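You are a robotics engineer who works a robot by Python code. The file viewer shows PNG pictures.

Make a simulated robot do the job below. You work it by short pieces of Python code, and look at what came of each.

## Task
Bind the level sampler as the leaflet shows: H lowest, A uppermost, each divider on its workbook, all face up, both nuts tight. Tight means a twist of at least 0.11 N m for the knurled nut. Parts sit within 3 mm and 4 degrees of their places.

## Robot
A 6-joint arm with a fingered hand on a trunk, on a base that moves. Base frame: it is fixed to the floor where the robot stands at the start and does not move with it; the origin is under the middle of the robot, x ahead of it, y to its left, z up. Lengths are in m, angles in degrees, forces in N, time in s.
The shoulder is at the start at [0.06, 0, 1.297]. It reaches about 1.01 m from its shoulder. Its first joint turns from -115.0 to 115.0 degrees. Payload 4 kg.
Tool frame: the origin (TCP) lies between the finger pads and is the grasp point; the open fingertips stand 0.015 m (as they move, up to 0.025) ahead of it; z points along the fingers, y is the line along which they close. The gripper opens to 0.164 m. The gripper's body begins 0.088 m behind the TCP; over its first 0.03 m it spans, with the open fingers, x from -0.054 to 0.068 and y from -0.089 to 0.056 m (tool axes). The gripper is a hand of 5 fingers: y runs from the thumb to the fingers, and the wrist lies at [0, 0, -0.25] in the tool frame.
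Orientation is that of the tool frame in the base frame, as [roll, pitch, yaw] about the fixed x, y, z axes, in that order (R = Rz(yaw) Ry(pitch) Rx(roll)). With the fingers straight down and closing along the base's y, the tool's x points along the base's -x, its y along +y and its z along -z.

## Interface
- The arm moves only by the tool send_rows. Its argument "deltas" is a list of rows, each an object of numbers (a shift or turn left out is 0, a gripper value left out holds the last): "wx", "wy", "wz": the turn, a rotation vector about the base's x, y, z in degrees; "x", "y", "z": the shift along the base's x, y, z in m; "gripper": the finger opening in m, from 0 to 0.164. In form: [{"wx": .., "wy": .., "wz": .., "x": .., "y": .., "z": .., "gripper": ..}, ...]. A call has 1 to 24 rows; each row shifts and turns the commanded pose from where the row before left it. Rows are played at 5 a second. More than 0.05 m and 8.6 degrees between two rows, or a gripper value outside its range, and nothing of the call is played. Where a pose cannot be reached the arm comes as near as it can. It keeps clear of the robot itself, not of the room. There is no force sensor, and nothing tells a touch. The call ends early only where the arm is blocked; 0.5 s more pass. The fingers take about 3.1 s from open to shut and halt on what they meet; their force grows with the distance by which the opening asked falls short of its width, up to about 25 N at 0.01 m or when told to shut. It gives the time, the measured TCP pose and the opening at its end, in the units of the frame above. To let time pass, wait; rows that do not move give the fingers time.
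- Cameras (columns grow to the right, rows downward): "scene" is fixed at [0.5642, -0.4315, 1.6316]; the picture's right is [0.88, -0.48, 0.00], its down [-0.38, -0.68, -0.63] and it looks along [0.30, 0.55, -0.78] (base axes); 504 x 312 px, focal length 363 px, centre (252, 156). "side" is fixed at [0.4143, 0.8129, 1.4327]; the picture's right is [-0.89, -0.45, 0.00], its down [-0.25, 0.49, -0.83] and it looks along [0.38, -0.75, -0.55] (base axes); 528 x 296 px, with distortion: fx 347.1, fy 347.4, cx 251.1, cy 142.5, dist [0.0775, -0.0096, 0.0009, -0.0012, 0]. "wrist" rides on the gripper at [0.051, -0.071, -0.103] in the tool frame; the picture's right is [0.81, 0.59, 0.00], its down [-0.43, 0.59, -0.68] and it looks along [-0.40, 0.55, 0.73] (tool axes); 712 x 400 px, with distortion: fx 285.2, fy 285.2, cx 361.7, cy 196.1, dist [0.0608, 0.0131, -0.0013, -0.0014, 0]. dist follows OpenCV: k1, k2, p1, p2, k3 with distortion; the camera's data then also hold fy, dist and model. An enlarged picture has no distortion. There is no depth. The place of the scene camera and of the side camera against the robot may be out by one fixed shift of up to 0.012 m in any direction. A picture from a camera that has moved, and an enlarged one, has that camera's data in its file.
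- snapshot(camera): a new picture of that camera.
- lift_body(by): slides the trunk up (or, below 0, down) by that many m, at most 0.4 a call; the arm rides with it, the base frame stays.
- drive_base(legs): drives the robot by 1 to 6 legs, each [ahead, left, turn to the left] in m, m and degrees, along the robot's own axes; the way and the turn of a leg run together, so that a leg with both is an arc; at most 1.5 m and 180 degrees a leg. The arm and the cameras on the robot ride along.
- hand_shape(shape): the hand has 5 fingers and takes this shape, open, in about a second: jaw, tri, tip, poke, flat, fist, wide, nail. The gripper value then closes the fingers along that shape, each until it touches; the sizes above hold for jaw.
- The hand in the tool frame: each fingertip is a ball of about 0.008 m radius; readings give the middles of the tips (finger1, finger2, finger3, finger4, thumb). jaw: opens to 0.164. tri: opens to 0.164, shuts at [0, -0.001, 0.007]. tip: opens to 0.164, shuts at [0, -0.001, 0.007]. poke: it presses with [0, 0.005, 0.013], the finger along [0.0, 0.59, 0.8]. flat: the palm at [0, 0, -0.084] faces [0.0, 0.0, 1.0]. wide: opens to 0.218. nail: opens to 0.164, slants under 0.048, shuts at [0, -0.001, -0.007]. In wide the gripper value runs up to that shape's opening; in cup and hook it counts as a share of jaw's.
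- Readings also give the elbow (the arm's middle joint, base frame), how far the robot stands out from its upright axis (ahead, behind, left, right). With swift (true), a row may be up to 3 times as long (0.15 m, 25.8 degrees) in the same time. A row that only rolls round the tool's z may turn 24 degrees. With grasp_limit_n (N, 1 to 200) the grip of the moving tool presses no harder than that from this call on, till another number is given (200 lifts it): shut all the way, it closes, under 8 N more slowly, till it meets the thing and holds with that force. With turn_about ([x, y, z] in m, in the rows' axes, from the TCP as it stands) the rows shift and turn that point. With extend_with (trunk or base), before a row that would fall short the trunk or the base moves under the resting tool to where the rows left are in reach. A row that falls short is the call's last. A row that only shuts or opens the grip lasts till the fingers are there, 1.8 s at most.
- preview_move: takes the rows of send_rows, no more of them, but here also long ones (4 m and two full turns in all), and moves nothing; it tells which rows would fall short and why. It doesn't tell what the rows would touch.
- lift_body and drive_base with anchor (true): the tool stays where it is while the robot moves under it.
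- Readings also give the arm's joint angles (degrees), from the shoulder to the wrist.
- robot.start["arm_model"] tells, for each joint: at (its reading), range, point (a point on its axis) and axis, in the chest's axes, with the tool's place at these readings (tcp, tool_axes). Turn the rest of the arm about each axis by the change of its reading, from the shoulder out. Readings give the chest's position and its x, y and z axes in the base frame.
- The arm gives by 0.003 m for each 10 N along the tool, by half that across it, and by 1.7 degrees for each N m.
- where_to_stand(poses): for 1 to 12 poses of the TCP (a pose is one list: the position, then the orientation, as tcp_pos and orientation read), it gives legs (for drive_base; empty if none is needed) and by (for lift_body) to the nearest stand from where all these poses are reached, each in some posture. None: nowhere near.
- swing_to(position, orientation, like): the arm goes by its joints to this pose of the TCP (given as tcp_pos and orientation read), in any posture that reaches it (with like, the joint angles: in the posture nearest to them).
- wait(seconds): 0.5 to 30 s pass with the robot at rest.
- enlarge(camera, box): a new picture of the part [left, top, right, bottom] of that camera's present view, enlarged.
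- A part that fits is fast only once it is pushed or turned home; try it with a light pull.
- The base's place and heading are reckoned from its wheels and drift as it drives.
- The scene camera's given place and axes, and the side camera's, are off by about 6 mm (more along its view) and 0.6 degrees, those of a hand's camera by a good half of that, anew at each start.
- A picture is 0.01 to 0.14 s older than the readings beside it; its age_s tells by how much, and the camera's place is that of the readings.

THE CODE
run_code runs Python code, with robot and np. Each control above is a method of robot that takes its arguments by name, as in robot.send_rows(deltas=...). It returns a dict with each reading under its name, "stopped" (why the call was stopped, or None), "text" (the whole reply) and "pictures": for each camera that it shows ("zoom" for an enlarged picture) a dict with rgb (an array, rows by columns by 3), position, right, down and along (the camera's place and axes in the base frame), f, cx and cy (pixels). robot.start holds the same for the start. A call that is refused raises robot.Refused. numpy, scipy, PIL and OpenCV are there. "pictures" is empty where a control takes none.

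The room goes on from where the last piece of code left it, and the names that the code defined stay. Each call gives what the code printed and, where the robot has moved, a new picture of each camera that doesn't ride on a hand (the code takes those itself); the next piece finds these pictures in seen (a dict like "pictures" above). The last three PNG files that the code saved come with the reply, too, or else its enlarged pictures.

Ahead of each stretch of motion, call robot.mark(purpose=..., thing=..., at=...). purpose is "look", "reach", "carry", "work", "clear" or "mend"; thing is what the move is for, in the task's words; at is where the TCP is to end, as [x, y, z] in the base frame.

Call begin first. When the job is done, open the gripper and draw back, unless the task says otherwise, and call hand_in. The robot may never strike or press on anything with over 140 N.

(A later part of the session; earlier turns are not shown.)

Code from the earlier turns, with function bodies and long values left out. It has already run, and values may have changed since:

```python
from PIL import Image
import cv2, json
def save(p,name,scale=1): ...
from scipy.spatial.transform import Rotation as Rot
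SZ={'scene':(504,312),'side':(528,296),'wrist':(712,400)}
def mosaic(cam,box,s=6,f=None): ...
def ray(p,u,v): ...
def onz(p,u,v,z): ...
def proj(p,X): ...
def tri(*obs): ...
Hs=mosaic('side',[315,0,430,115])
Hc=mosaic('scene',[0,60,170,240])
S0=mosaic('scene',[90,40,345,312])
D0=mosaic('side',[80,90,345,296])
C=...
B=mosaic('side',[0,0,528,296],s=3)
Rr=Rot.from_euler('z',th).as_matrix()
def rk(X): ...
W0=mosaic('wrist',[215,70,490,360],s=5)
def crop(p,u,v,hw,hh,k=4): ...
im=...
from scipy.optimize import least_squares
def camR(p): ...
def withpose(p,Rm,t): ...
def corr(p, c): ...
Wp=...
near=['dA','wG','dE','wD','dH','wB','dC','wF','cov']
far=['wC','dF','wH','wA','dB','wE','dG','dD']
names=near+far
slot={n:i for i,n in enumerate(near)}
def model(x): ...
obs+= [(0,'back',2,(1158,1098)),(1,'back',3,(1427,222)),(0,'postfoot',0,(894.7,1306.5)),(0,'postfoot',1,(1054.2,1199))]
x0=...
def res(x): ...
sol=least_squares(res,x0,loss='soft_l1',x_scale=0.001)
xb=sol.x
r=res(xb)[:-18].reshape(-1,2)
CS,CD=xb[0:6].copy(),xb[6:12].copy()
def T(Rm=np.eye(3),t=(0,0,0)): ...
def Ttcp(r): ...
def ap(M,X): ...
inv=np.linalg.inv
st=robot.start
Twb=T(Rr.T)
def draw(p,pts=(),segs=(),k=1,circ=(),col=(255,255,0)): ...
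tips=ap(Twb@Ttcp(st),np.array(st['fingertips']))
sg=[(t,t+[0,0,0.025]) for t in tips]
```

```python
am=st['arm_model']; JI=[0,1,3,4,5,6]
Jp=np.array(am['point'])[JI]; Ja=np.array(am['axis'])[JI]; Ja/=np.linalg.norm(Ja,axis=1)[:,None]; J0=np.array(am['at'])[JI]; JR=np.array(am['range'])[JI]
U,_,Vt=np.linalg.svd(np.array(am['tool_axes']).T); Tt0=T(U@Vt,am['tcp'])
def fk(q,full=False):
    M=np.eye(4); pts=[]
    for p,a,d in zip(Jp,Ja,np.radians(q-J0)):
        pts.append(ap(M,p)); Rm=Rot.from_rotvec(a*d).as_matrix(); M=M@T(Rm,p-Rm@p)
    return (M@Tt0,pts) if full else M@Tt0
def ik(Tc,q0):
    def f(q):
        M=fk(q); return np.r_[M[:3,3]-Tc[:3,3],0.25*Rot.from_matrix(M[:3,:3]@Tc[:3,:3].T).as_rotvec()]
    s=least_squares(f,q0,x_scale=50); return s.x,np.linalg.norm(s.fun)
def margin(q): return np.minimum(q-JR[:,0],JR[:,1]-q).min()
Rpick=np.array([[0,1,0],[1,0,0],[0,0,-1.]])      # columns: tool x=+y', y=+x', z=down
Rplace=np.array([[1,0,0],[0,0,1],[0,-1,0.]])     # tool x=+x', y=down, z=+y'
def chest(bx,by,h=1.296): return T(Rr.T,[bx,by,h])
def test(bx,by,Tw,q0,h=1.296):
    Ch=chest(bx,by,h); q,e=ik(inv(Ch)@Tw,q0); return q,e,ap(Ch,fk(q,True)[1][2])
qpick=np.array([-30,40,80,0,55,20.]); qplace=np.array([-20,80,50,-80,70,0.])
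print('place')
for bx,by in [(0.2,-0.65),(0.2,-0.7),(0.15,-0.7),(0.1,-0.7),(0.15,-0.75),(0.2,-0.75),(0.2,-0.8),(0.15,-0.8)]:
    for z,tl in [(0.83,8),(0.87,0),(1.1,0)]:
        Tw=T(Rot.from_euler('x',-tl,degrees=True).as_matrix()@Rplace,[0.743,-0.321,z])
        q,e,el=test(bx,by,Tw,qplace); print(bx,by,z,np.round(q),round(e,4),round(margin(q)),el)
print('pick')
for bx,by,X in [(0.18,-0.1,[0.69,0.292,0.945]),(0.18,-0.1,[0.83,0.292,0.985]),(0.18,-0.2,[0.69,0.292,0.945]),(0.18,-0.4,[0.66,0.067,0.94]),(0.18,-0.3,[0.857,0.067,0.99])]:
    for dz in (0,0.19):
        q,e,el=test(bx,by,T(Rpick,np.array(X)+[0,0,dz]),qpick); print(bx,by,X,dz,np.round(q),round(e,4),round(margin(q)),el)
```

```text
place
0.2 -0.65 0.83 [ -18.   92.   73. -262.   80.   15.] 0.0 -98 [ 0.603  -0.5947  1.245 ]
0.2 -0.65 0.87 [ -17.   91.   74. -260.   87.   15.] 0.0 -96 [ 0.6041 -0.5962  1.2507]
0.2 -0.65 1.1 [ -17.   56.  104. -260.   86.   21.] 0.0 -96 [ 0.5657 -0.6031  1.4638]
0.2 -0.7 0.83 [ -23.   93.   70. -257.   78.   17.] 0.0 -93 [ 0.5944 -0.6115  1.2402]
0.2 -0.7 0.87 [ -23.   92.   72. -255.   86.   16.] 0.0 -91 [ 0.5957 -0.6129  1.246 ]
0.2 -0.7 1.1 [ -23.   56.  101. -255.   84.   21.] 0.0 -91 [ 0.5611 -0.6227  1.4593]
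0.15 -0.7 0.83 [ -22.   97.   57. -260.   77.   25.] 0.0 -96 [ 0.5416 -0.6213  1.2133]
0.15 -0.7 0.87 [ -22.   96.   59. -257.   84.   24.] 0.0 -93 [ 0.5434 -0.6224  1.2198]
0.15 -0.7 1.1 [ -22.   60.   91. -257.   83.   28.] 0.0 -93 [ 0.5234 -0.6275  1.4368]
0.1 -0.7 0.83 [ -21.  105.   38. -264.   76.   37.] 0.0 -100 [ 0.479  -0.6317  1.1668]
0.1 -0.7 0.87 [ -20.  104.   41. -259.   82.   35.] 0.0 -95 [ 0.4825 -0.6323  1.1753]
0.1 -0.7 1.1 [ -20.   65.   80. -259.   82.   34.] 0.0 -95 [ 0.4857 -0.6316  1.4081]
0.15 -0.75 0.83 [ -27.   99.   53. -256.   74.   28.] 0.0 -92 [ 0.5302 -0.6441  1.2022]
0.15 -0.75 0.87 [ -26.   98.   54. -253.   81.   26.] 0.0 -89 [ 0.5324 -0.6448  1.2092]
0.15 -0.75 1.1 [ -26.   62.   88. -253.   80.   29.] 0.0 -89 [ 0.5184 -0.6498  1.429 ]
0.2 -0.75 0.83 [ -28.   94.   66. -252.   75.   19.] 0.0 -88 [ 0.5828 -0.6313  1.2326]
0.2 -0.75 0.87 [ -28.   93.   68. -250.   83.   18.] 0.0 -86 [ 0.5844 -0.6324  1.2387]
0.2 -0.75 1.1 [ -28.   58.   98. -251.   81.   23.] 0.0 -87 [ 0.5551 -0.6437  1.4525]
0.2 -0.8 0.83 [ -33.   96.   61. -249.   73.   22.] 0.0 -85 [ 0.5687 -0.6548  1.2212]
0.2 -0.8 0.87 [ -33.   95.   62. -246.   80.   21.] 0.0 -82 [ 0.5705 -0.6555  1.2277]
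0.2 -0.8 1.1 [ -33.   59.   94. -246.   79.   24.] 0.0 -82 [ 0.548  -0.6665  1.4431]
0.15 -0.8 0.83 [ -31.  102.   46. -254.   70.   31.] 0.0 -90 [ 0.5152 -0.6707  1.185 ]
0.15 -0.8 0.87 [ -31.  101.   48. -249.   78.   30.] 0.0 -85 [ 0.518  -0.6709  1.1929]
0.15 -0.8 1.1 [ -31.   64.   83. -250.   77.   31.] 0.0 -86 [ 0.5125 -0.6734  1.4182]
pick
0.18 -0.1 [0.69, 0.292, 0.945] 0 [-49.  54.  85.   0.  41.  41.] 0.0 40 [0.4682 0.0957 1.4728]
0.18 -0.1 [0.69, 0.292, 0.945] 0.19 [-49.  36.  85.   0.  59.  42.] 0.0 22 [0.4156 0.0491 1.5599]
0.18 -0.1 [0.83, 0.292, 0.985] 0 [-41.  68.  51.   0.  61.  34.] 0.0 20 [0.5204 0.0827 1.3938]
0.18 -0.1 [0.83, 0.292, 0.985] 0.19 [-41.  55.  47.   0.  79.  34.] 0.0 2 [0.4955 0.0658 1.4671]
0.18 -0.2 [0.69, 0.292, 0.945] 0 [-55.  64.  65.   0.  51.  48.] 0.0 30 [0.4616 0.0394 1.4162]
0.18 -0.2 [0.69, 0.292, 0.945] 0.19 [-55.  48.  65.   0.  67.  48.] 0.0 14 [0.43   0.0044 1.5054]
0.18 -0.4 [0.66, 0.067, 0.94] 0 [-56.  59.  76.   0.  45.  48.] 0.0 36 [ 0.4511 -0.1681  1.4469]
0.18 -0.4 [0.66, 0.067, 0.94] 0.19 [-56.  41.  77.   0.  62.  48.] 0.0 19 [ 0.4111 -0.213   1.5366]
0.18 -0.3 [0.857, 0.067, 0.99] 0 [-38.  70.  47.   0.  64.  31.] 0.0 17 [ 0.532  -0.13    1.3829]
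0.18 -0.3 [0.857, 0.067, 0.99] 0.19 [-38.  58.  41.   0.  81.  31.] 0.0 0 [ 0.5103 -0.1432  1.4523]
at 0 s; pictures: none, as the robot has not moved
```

```python
qplace=np.array([-25,90,60,105,75,20.])
for h in (1.0,1.1,1.2,1.296):
  for bx,by in [(0.2,-0.75),(0.1,-0.75),(0.2,-0.8),(0.12,-0.8),(0.25,-0.8),(0.2,-0.84)]:
    out=[]
    for z,tl in [(0.83,8),(0.87,0),(1.1,0)]:
        Tw=T(Rot.from_euler('x',-tl,degrees=True).as_matrix()@Rplace,[0.743,-0.321,z])
        q,e,el=test(bx,by,Tw,qplace,h); out.append((np.round(q).astype(int).tolist(),round(e,3)))
    print(h,bx,by,out,np.round(el,2))
for h in (1.1,1.2,1.296):
  for bx,by,X in [(0.2,0.1,[0.83,0.292,0.985]),(0.2,0.0,[0.83,0.292,0.985]),(0.2,-0.15,[0.857,0.067,0.99]),(0.2,-0.1,[0.69,0.292,0.945])]:
    print(h,bx,by,X,[np.round(test(bx,by,T(Rpick,np.array(X)+[0,0,dz]),qpick,h)[0]).astype(int).tolist() for dz in (0,0.17)])
```

```text
1.0 0.2 -0.75 [([-29, 49, 102, 105, 73, 28], np.float64(0.0)), ([-28, 49, 102, 109, 80, 27], np.float64(0.0)), ([-28, 23, 104, 103, 73, 51], np.float64(0.0))] [ 0.42 -0.7   1.31]
1.0 0.1 -0.75 [([-25, 59, 80, 99, 72, 40], np.float64(0.0)), ([-25, 59, 81, 104, 79, 39], np.float64(0.0)), ([-25, 37, 82, 99, 74, 60], np.float64(0.0))] [ 0.39 -0.68  1.26]
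1.0 0.2 -0.8 [([-33, 51, 98, 109, 70, 30], np.float64(0.0)), ([-33, 51, 98, 113, 77, 29], np.float64(0.0)), ([-33, 26, 100, 106, 69, 52], np.float64(0.0))] [ 0.43 -0.73  1.3 ]
1.0 0.12 -0.8 [([-30, 59, 81, 103, 69, 40], np.float64(0.0)), ([-30, 59, 81, 108, 75, 38], np.float64(0.0)), ([-30, 36, 83, 101, 70, 59], np.float64(0.0))] [ 0.4  -0.72  1.26]
1.0 0.25 -0.8 [([-36, 47, 107, 113, 70, 24], np.float64(0.0)), ([-36, 46, 107, 116, 78, 23], np.float64(0.0)), ([-36, 20, 109, 109, 68, 48], np.float64(0.0))] [ 0.44 -0.73  1.32]
1.0 0.2 -0.84 [([-37, 53, 94, 111, 67, 31], np.float64(0.0)), ([-37, 52, 94, 115, 74, 30], np.float64(0.0)), ([-37, 28, 96, 108, 66, 52], np.float64(0.0))] [ 0.43 -0.75  1.29]
1.1 0.2 -0.75 [([-29, 63, 95, 107, 75, 21], np.float64(0.0)), ([-28, 63, 95, 110, 82, 21], np.float64(0.0)), ([-28, 33, 106, 106, 76, 40], np.float64(0.0))] [ 0.47 -0.68  1.38]
1.1 0.1 -0.75 [([-25, 72, 72, 100, 73, 35], np.float64(0.0)), ([-25, 72, 73, 105, 80, 34], np.float64(0.0)), ([-25, 45, 84, 101, 76, 50], np.float64(0.0))] [ 0.42 -0.67  1.32]
1.1 0.2 -0.8 [([-33, 65, 90, 111, 72, 23], np.float64(0.0)), ([-33, 64, 91, 114, 79, 23], np.float64(0.0)), ([-33, 35, 102, 110, 72, 40], np.float64(0.0))] [ 0.47 -0.71  1.37]
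1.1 0.12 -0.8 [([-30, 72, 72, 104, 70, 35], np.float64(0.0)), ([-30, 71, 73, 109, 77, 33], np.float64(0.0)), ([-30, 45, 85, 105, 73, 49], np.float64(0.0))] [ 0.43 -0.7   1.32]
1.1 0.25 -0.8 [([-36, 62, 99, 115, 73, 17], np.float64(0.0)), ([-36, 61, 100, 117, 81, 17], np.float64(0.0)), ([-36, 30, 111, 113, 72, 36], np.float64(0.0))] [ 0.49 -0.71  1.39]
1.1 0.2 -0.84 [([-37, 67, 86, 114, 69, 25], np.float64(0.0)), ([-37, 66, 87, 117, 77, 24], np.float64(0.0)), ([-37, 37, 98, 112, 69, 41], np.float64(0.0))] [ 0.47 -0.73  1.36]
1.2 0.2 -0.75 [([-28, 78, 83, 108, 76, 18], np.float64(0.0)), ([-28, 77, 84, 110, 83, 18], np.float64(0.0)), ([-28, 45, 104, 108, 79, 30], np.float64(0.0))] [ 0.51 -0.66  1.42]
1.2 0.1 -0.75 [([-25, 88, 58, 100, 73, 34], np.float64(0.0)), ([-25, 87, 59, 105, 80, 33], np.float64(0.0)), ([-25, 55, 82, 103, 78, 41], np.float64(0.0))] [ 0.45 -0.66  1.37]
1.2 0.2 -0.8 [([-33, 80, 78, 112, 73, 21], np.float64(0.0)), ([-33, 79, 79, 114, 81, 20], np.float64(0.0)), ([-33, 47, 100, 112, 76, 31], np.float64(0.0))] [ 0.51 -0.68  1.41]
1.2 0.12 -0.8 [([-30, 88, 58, 105, 71, 33], np.float64(0.0)), ([-30, 87, 59, 109, 77, 32], np.float64(0.0)), ([-30, 55, 83, 107, 75, 40], np.float64(0.0))] [ 0.46 -0.69  1.37]
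1.2 0.25 -0.8 [([-36, 77, 88, 116, 75, 14], np.float64(0.0)), ([-36, 76, 89, 118, 83, 14], np.float64(0.0)), ([-36, 42, 109, 116, 77, 26], np.float64(0.0))] [ 0.54 -0.68  1.43]
1.2 0.2 -0.84 [([-37, 81, 74, 114, 70, 23], np.float64(0.0)), ([-37, 81, 75, 117, 78, 22], np.float64(0.0)), ([-37, 49, 95, 115, 73, 32], np.float64(0.0))] [ 0.51 -0.7   1.4 ]
1.296 0.2 -0.75 [([-28, 94, 66, 108, 75, 19], np.float64(0.0)), ([-28, 93, 68, 110, 83, 18], np.float64(0.0)), ([-28, 58, 98, 109, 81, 23], np.float64(0.0))] [ 0.56 -0.64  1.45]
1.296 0.1 -0.75 [([-25, 109, 30, 98, 72, 41], np.float64(0.0)), ([-25, 107, 33, 104, 79, 38], np.float64(0.0)), ([-25, 67, 76, 104, 79, 36], np.float64(0.0))] [ 0.48 -0.65  1.4 ]
1.296 0.2 -0.8 [([-33, 96, 61, 111, 73, 22], np.float64(0.0)), ([-33, 95, 62, 114, 80, 21], np.float64(0.0)), ([-33, 59, 94, 114, 79, 24], np.float64(0.0))] [ 0.55 -0.67  1.44]
1.296 0.12 -0.8 [([-30, 109, 31, 103, 69, 40], np.float64(0.0)), ([-30, 107, 34, 108, 76, 37], np.float64(0.0)), ([-30, 67, 76, 109, 77, 35], np.float64(0.0))] [ 0.49 -0.68  1.4 ]
1.296 0.25 -0.8 [([-36, 92, 72, 116, 75, 14], np.float64(0.0)), ([-36, 91, 73, 118, 83, 13], np.float64(0.0)), ([-36, 56, 103, 117, 80, 19], np.float64(0.0))] [ 0.58 -0.66  1.46]
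1.296 0.2 -0.84 [([-37, 98, 55, 114, 70, 25], np.float64(0.0)), ([-37, 97, 57, 117, 77, 23], np.float64(0.0)), ([-37, 61, 90, 116, 76, 26], np.float64(0.0))] [ 0.54 -0.69  1.43]
1.1 0.2 0.1 [0.83, 0.292, 0.985] [[-26, 33, 83, 0, 64, 19], [-26, 28, 66, 0, 86, 19]]
1.1 0.2 0.0 [0.83, 0.292, 0.985] [[-35, 40, 72, 0, 69, 28], [-35, 37, 52, 0, 91, 28]]
1.1 0.2 -0.15 [0.857, 0.067, 0.99] [[-28, 39, 73, 0, 68, 21], [-28, 36, 54, 0, 91, 21]]
1.1 0.2 -0.1 [0.69, 0.292, 0.945] [[-50, 33, 89, 0, 58, 43], [-50, 25, 76, 0, 79, 43]]
1.2 0.2 0.1 [0.83, 0.292, 0.985] [[-26, 40, 86, 0, 54, 19], [-26, 30, 77, 0, 73, 19]]
1.2 0.2 0.0 [0.83, 0.292, 0.985] [[-35, 47, 75, 0, 58, 28], [-35, 37, 66, 0, 77, 28]]
1.2 0.2 -0.15 [0.857, 0.067, 0.99] [[-28, 45, 77, 0, 58, 21], [-28, 36, 67, 0, 77, 21]]
1.2 0.2 -0.1 [0.69, 0.292, 0.945] [[-50, 42, 91, 0, 48, 43], [-50, 29, 85, 0, 66, 43]]
1.296 0.2 0.1 [0.83, 0.292, 0.985] [[-26, 50, 86, 0, 45, 19], [-26, 35, 84, 0, 61, 19]]
1.296 0.2 0.0 [0.83, 0.292, 0.985] [[-35, 55, 75, 0, 50, 28], [-35, 41, 73, 0, 66, 28]]
1.296 0.2 -0.15 [0.857, 0.067, 0.99] [[-28, 54, 77, 0, 49, 21], [-28, 40, 75, 0, 66, 21]]
1.296 0.2 -0.1 [0.69, 0.292, 0.945] [[-50, 52, 88, 0, 39, 43], [-50, 35, 90, 0, 55, 43]]
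at 0 s; pictures: none, as the robot has not moved
```

```python
Cb=corr(mosaic('side',[290,20,528,296],s=5),CD); 
im=Cb['rgb'].copy(); im=(255*(im/255.)**0.6).astype(np.uint8); q=dict(Cb,rgb=im)
sg=[]
for y in (-1.25,-1.2,-1.15,-1.1): sg.append((np.array([-0.3,y,0]),np.array([0.6,y,0])))
for c in [(0.16,-0.82)]:
    a=np.linspace(0,2*np.pi,40); P=np.stack([c[0]+0.308*np.cos(a),c[1]+0.308*np.sin(a),0*a],1); sg+=list(zip(P[:-1],P[1:]))
Image.fromarray(draw(q,segs=sg)).save('a.png')
```

```text
at 0 s; pictures: a.png
```

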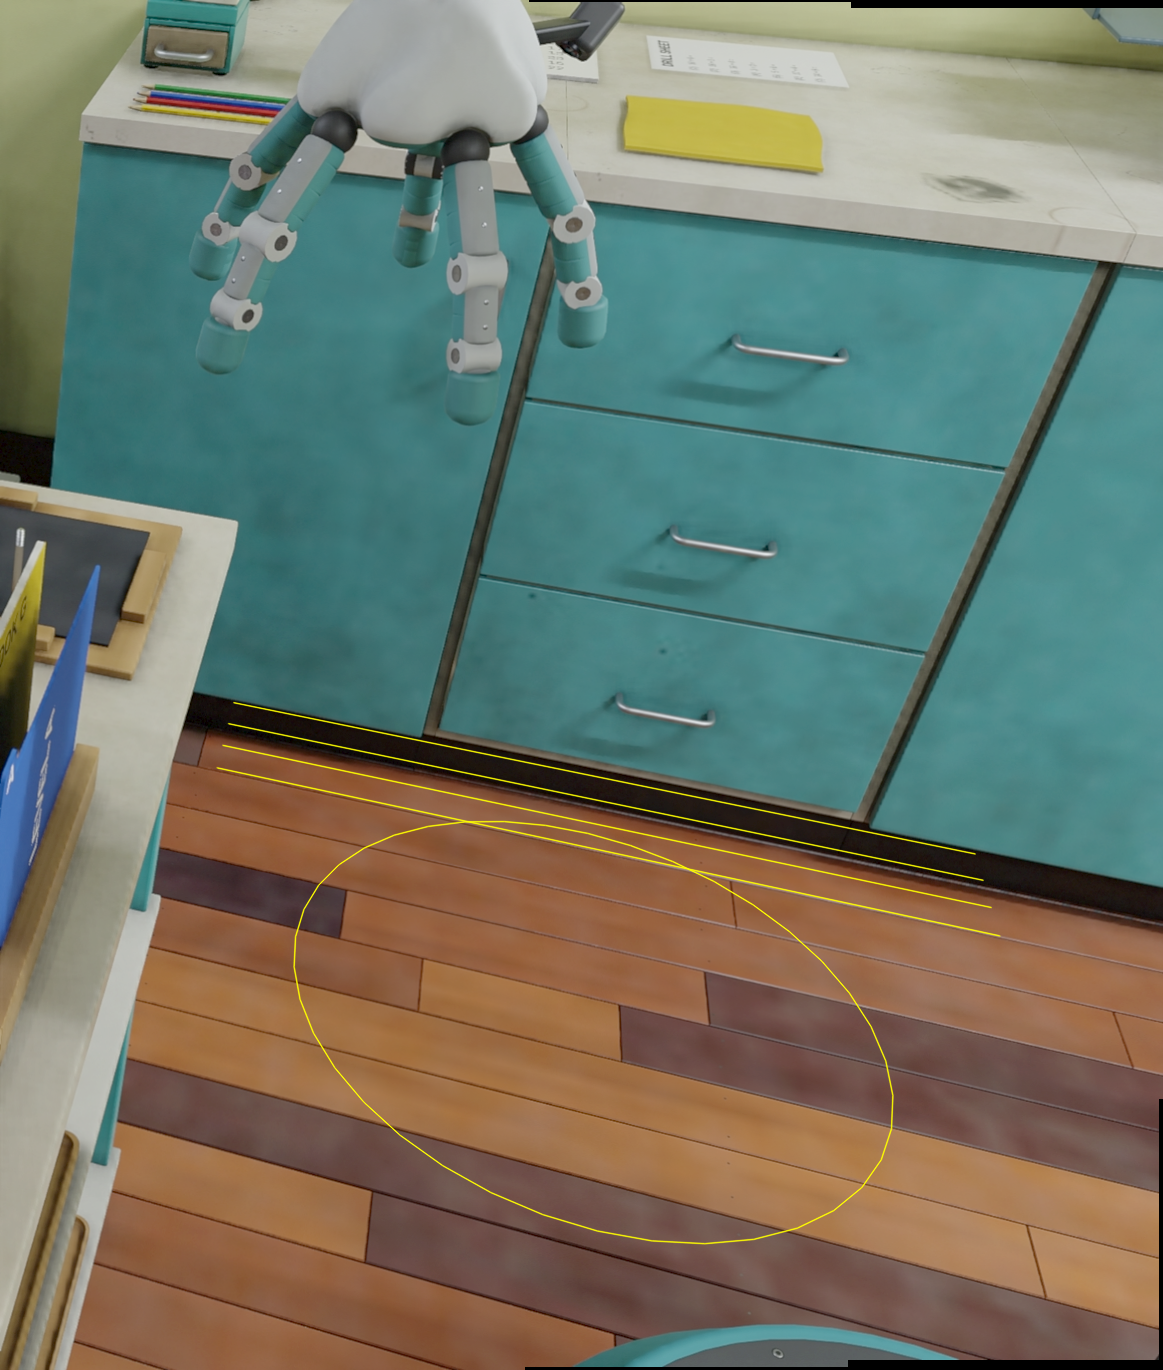

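```python
def brief(r):
    print({k:r[k] for k in ('time_s','tcp_pos','orientation','opening','joint angles','robot x, y, heading','chest position','stopped') if k in r})
robot.mark(purpose='reach',thing='workbook H',at=(Rr@[0.69,0.292,0.945]).tolist())
r=robot.hand_shape(shape='tri'); print(r['text']); last=r
H1=mosaic('side',[305,0,440,115]); H2=mosaic('scene',[0,60,190,250])
tips=ap(Twb@Ttcp(r),np.array(r['fingertips'])); sg=[(t,t+[0,0,0.025]) for t in tips]
Image.fromarray(draw(corr(H1,CD),tips,sg,1.5,[(t,0.008) for t in tips])).save('a.png')
Image.fromarray(draw(corr(H2,CS),tips,sg,1,[(t,0.008) for t in tips])).save('b.png')
save(robot.snapshot(camera='wrist')['pictures']['wrist'],'c.png',1.5)
```

```text
time_s: 0.9
tcp_pos: [0.5189, 0.0073, 1.095]
orientation: [-179.9, -0.1, -180.0]
opening: 0.164
shape: tri
fingertips: [[0.1121, -0.0359, -0.01], [0.0528, 0.0734, 0.0068], [-0.0531, 0.0727, 0.0074], [-0.1115, -0.0358, -0.01], [-0.0001, -0.0898, 0.0071]]
joint angles: [-0.9, 19.6, 0.0, 117.7, -0.1, 42.7, -89.0]
elbow: [0.2153, 0.0012, 1.6145]
trunk travel left (down, up): [-0.825, 0.165]
robot x, y, heading: [-0.0008, -0.0015, -0.1]
stands out: [0.644, 0.308, 0.308, 0.308]
chest position: [0.0021, 0.0018, 1.2961]
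chest axes: [[1.0, 0.0, -0.0013], [0.0, 1.0, -0.0009], [0.0013, 0.0009, 1.0]]
at 1 s; pictures: scene, side, a.png, b.png, c.png
```

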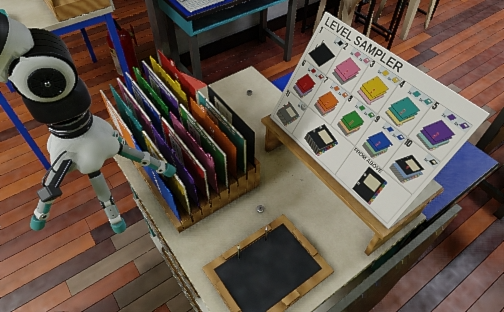

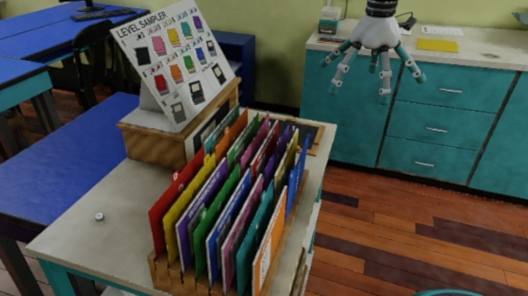

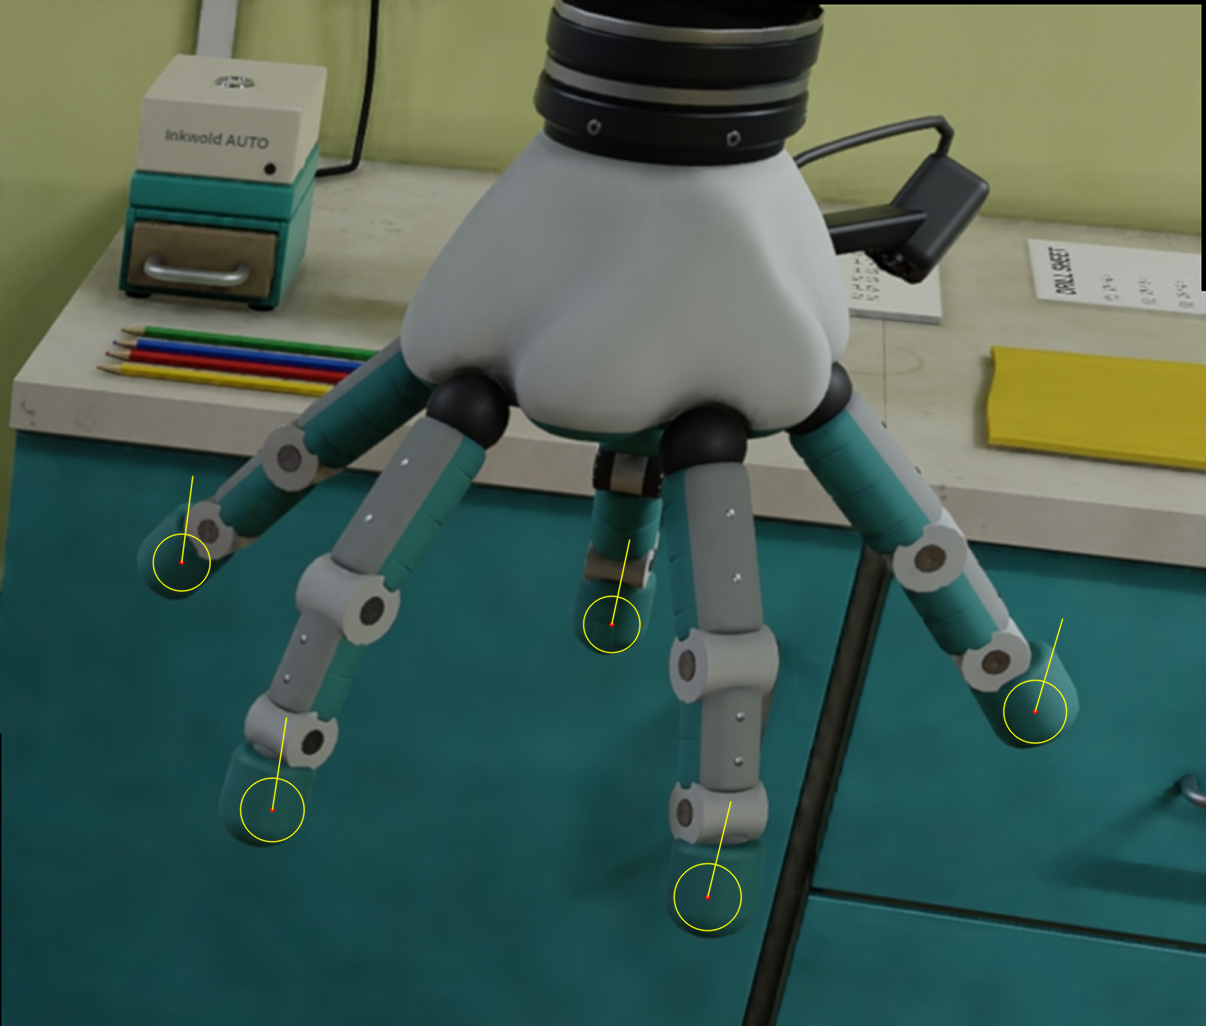

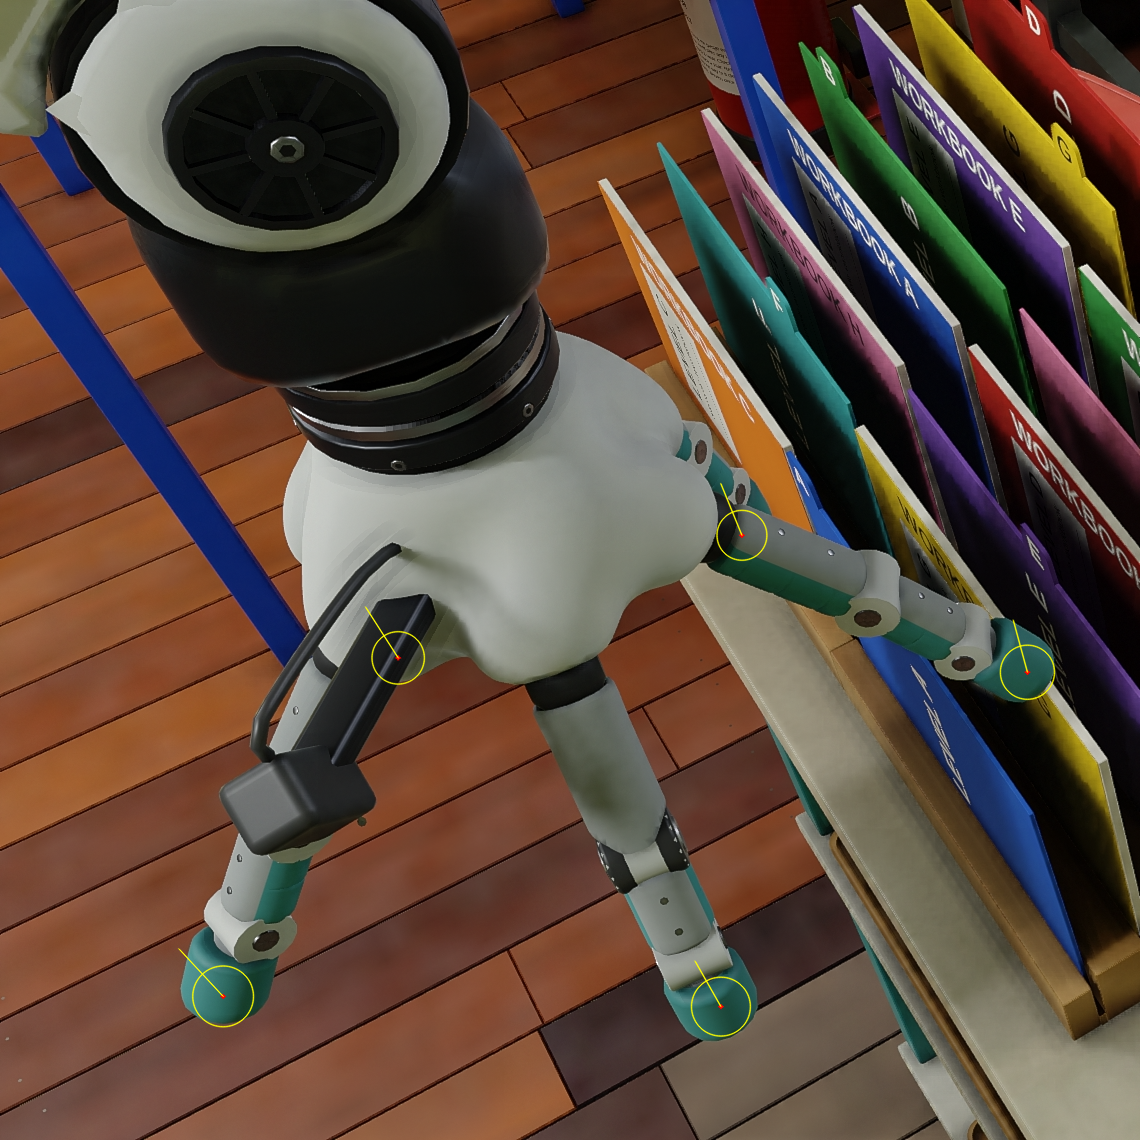

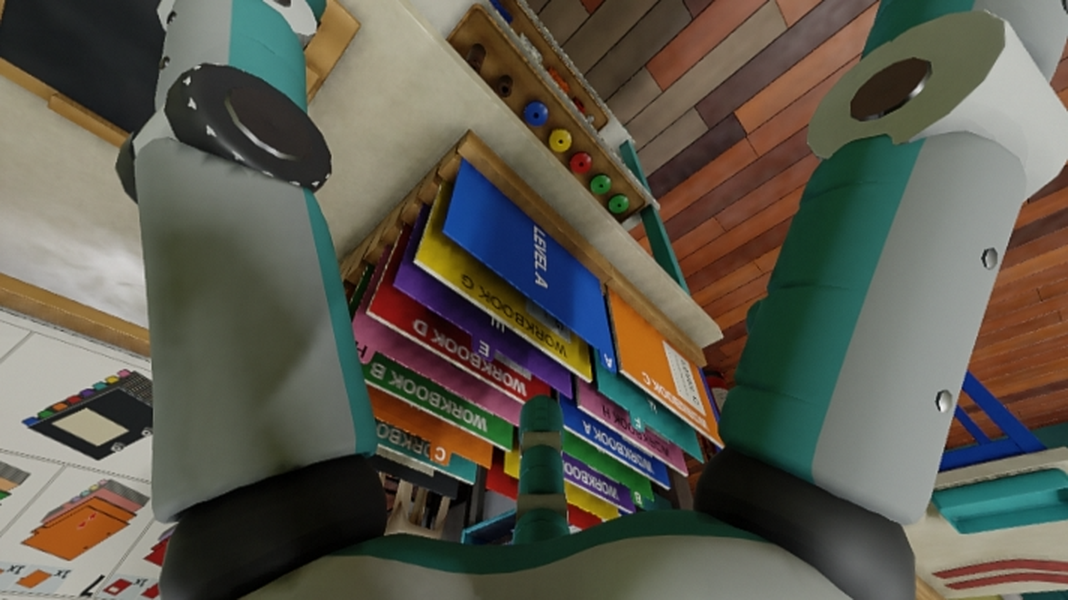

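```python
from scipy.spatial.transform import Slerp
from scipy.ndimage import gaussian_filter1d
def Rx(d): return Rot.from_euler('x',d,degrees=True).as_matrix()
def Ry(d): return Rot.from_euler('y',d,degrees=True).as_matrix()
def Rz(d): return Rot.from_euler('z',d,degrees=True).as_matrix()
def cur(): return Twb@Ttcp(last)
def plan(wps,v=0.04,blend=0.03,acc=0.012,rotw=0.33,start=None,vend=0.004):
    """wps: world poses; v: step per row for each leg (m, turns count rotw m per rad). Gives the poses at the rows."""
    P=[cur() if start is None else start]+list(wps); v=np.broadcast_to(v,len(wps))
    L=[max(np.linalg.norm(b[:3,3]-a[:3,3]),rotw*Rot.from_matrix(b[:3,:3]@a[:3,:3].T).magnitude(),1e-5) for a,b in zip(P[:-1],P[1:])]
    s=np.r_[0,np.cumsum(L)]; N=2000; u=np.linspace(0,s[-1],N); ds=u[1]
    pos=np.stack([np.interp(u,s,[p[i,3] for p in P]) for i in range(3)],1)
    q=Slerp(s,Rot.from_matrix([p[:3,:3] for p in P]))(u).as_quat()
    for i in range(1,N):
        if q[i]@q[i-1]<0: q[i]*=-1
    X=np.hstack([pos,q])
    if blend>0 and len(wps)>1:
        Xe=np.vstack([2*X[0]-X[:0:-1],X,2*X[-1]-X[-2::-1]]); X=gaussian_filter1d(Xe,blend/2/ds,axis=0)[N-1:2*N-1]
    vv=np.array(v,float)[np.clip(np.searchsorted(s,u,side='right')-1,0,len(wps)-1)]
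    vv[0]=min(vv[0],vend); vv[-1]=min(vv[-1],vend)
    for i in range(1,N): vv[i]=min(vv[i],np.sqrt(vv[i-1]**2+2*acc*ds))
    for i in range(N-2,-1,-1): vv[i]=min(vv[i],np.sqrt(vv[i+1]**2+2*acc*ds))
    t=np.r_[0,np.cumsum(ds/(0.5*(vv[1:]+vv[:-1])))]; n=max(1,int(np.ceil(t[-1])))
    ui=np.interp(np.linspace(0,t[-1],n+1),t,u); Y=np.stack([np.interp(ui,u,X[:,i]) for i in range(7)],1)
    out=[T(Rot.from_quat(y[3:]).as_matrix(),y[:3]) for y in Y]; out[0]=P[0]; out[-1]=P[-1]
    return out
def torows(Ps,grip=None):
    Rb=Twb[:3,:3].T; rows=[]
    for i,(a,b) in enumerate(zip(Ps[:-1],Ps[1:])):
        d=Rb@(b[:3,3]-a[:3,3]); w=Rb@Rot.from_matrix(b[:3,:3]@a[:3,:3].T).as_rotvec(degrees=True)
        row=dict(x=float(d[0]),y=float(d[1]),z=float(d[2]),wx=float(w[0]),wy=float(w[1]),wz=float(w[2]))
        if grip is not None:
            g=grip.get(i) if isinstance(grip,dict) else (grip if i==0 else None)
            if g is not None: row['gripper']=float(g)
        rows.append(row)
    return rows
def send(rows,**kw):
    global last
    for i in range(0,len(rows),24):
        last=robot.send_rows(deltas=rows[i:i+24],**kw)
        if last['stopped']: print('STOPPED',last['stopped'],last['text']); break
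    return last
def Tchest(r=None):
    r=r or last; A=np.array(r['chest axes']).T; U,_,Vt=np.linalg.svd(A); return Twb@T(U@Vt,r['chest position'])
def jpath(Ps,Ch=None,q0=None):
    Ch=Tchest() if Ch is None else Ch; q=np.array(last['joint angles'])[JI] if q0 is None else q0; Q=[];E=[]
    for P in Ps:
        q,e=ik(inv(Ch)@P,q); Q.append(q);E.append(e)
    Q=np.array(Q); return Q,max(E),min(margin(q) for q in Q),np.abs(np.diff(Q,axis=0)).max()
def status():
    c=cur(); print('t',last['time_s'],'tcp(w)',c[:3,3],'open',last['opening'],'J',last['joint angles'],'chest z',last['chest position'][2],'stopped',last['stopped'])
def mark(purpose,thing,Xw): robot.mark(purpose=purpose,thing=thing,at=[float(a) for a in ap(inv(Twb),Xw)])
Z0=xb[18]
ITEM={n:dict(x=xb[19+2*i],y=xb[20+2*i],z=Z0+0.008*slot[n],t=0.0045 if n[0]=='w' else 0.002) for i,n in enumerate(names)}
it=ITEM['wH']
G=T(Rpick,[it['x']+it['t']/2+0.0016,it['y'],it['z']+0.038])
Ps=plan([T(Rpick,G[:3,3]+[0,0,0.05]),G],v=[0.032,0.016],blend=0.05)
Q,e,m,dq=jpath(Ps); print(len(Ps),e,m,dq,Q[-1])
rows=torows(Ps,0.012); pv=robot.preview_move(deltas=rows); print(pv['text'])
mark('reach','workbook H',G[:3,3]); send(rows); status(); print(last['fingertips'])
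save(robot.snapshot(camera='wrist')['pictures']['wrist'],'c.png',2)
```

```text
21 1.3271346948169038e-06 20.626416278065392 8.186799876193987 [-32.5032  63.8923  57.5878  -0.0015  58.5112  25.3527]
every row is in reach
fingertips at the last pose, as now bent (base frame): [[0.599, 0.483, 0.999], [0.715, 0.438, 0.982], [0.728, 0.332, 0.982], [0.627, 0.26, 0.999], [0.56, 0.365, 0.982]]
t 6.0 tcp(w) [0.6917 0.2925 0.989 ] open 0.013 J [-32.4, 63.2, 0.0, 58.7, 0.1, 58.1, 24.9] chest z 1.2971 stopped None
[[0.1131, -0.0377, -0.0113], [0.0084, 0.0111, 0.0054], [-0.0078, 0.0105, 0.0069], [-0.113, -0.0371, -0.0108], [0.0001, -0.0149, 0.0056]]
at 6 s; pictures: scene, side, c.png
```

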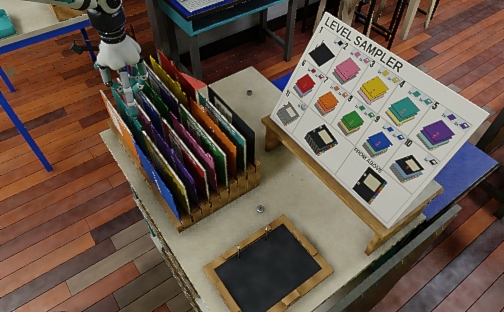

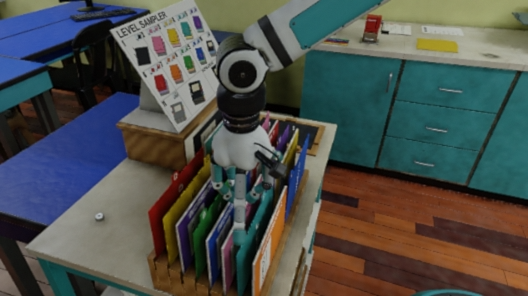

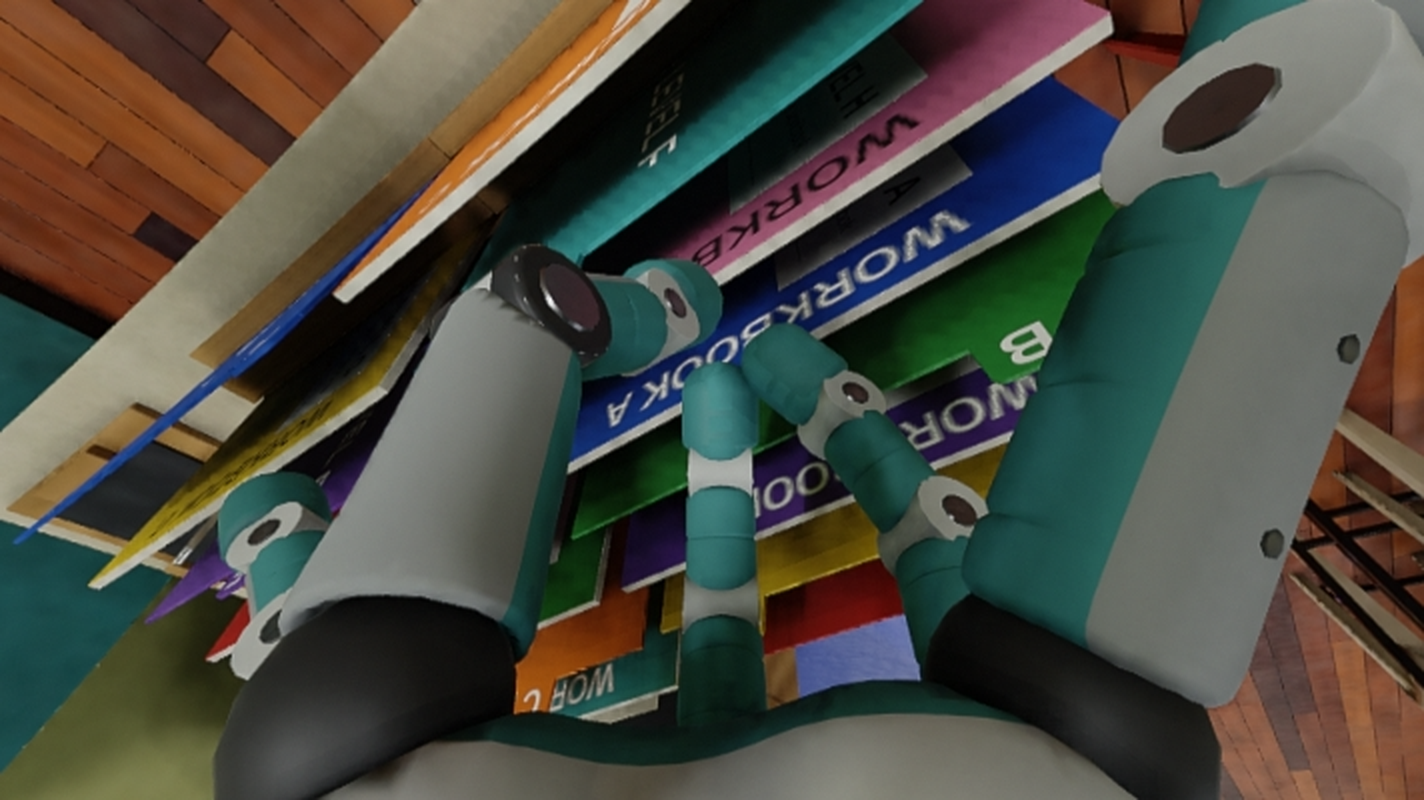

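```python
W1=mosaic('wrist',[0,0,712,400],s=3); r1=last
def boxat(cam,Xw,w,h):
    base=corr(seen[cam],CS if cam=='scene' else CD); u,v=proj(base,np.array(Xw,float))
    W,H=SZ[cam]; x0=min(max(u-w/2,0),W-w); y0=min(max(v-h/2,0),H-h); return [x0,y0,x0+w,y0+h]
def look(cam,Xw,w=84,h=52,s=6): return corr(mosaic(cam,boxat(cam,Xw,w,h),s=s),CS if cam=='scene' else CD)
S1=look('scene',cur()[:3,3]+[0,0,0.01],110,100); D1=look('side',cur()[:3,3]+[0,0,0.0],110,110)
tips=ap(cur(),np.array(last['fingertips'])); 
Image.fromarray(draw(S1,tips,[],2,[(t,0.008) for t in tips])).save('a.png')
Image.fromarray(draw(D1,tips,[],2,[(t,0.008) for t in tips])).save('b.png')
W1c=corr(W1,np.zeros(6))
sg=[(np.array([v['x'],v['y']-0.105,v['z']]),np.array([v['x'],v['y']+0.105,v['z']])) for n,v in ITEM.items() if n in far[:6]+near[:2]]
Image.fromarray(draw(W1c,tips[[1,2,4]],sg,1,[(t,0.008) for t in tips[[1,2,4]]])[:1150,200:1900]).save('c.png')
```

```text
at 6 s; pictures: a.png, b.png, c.png
```

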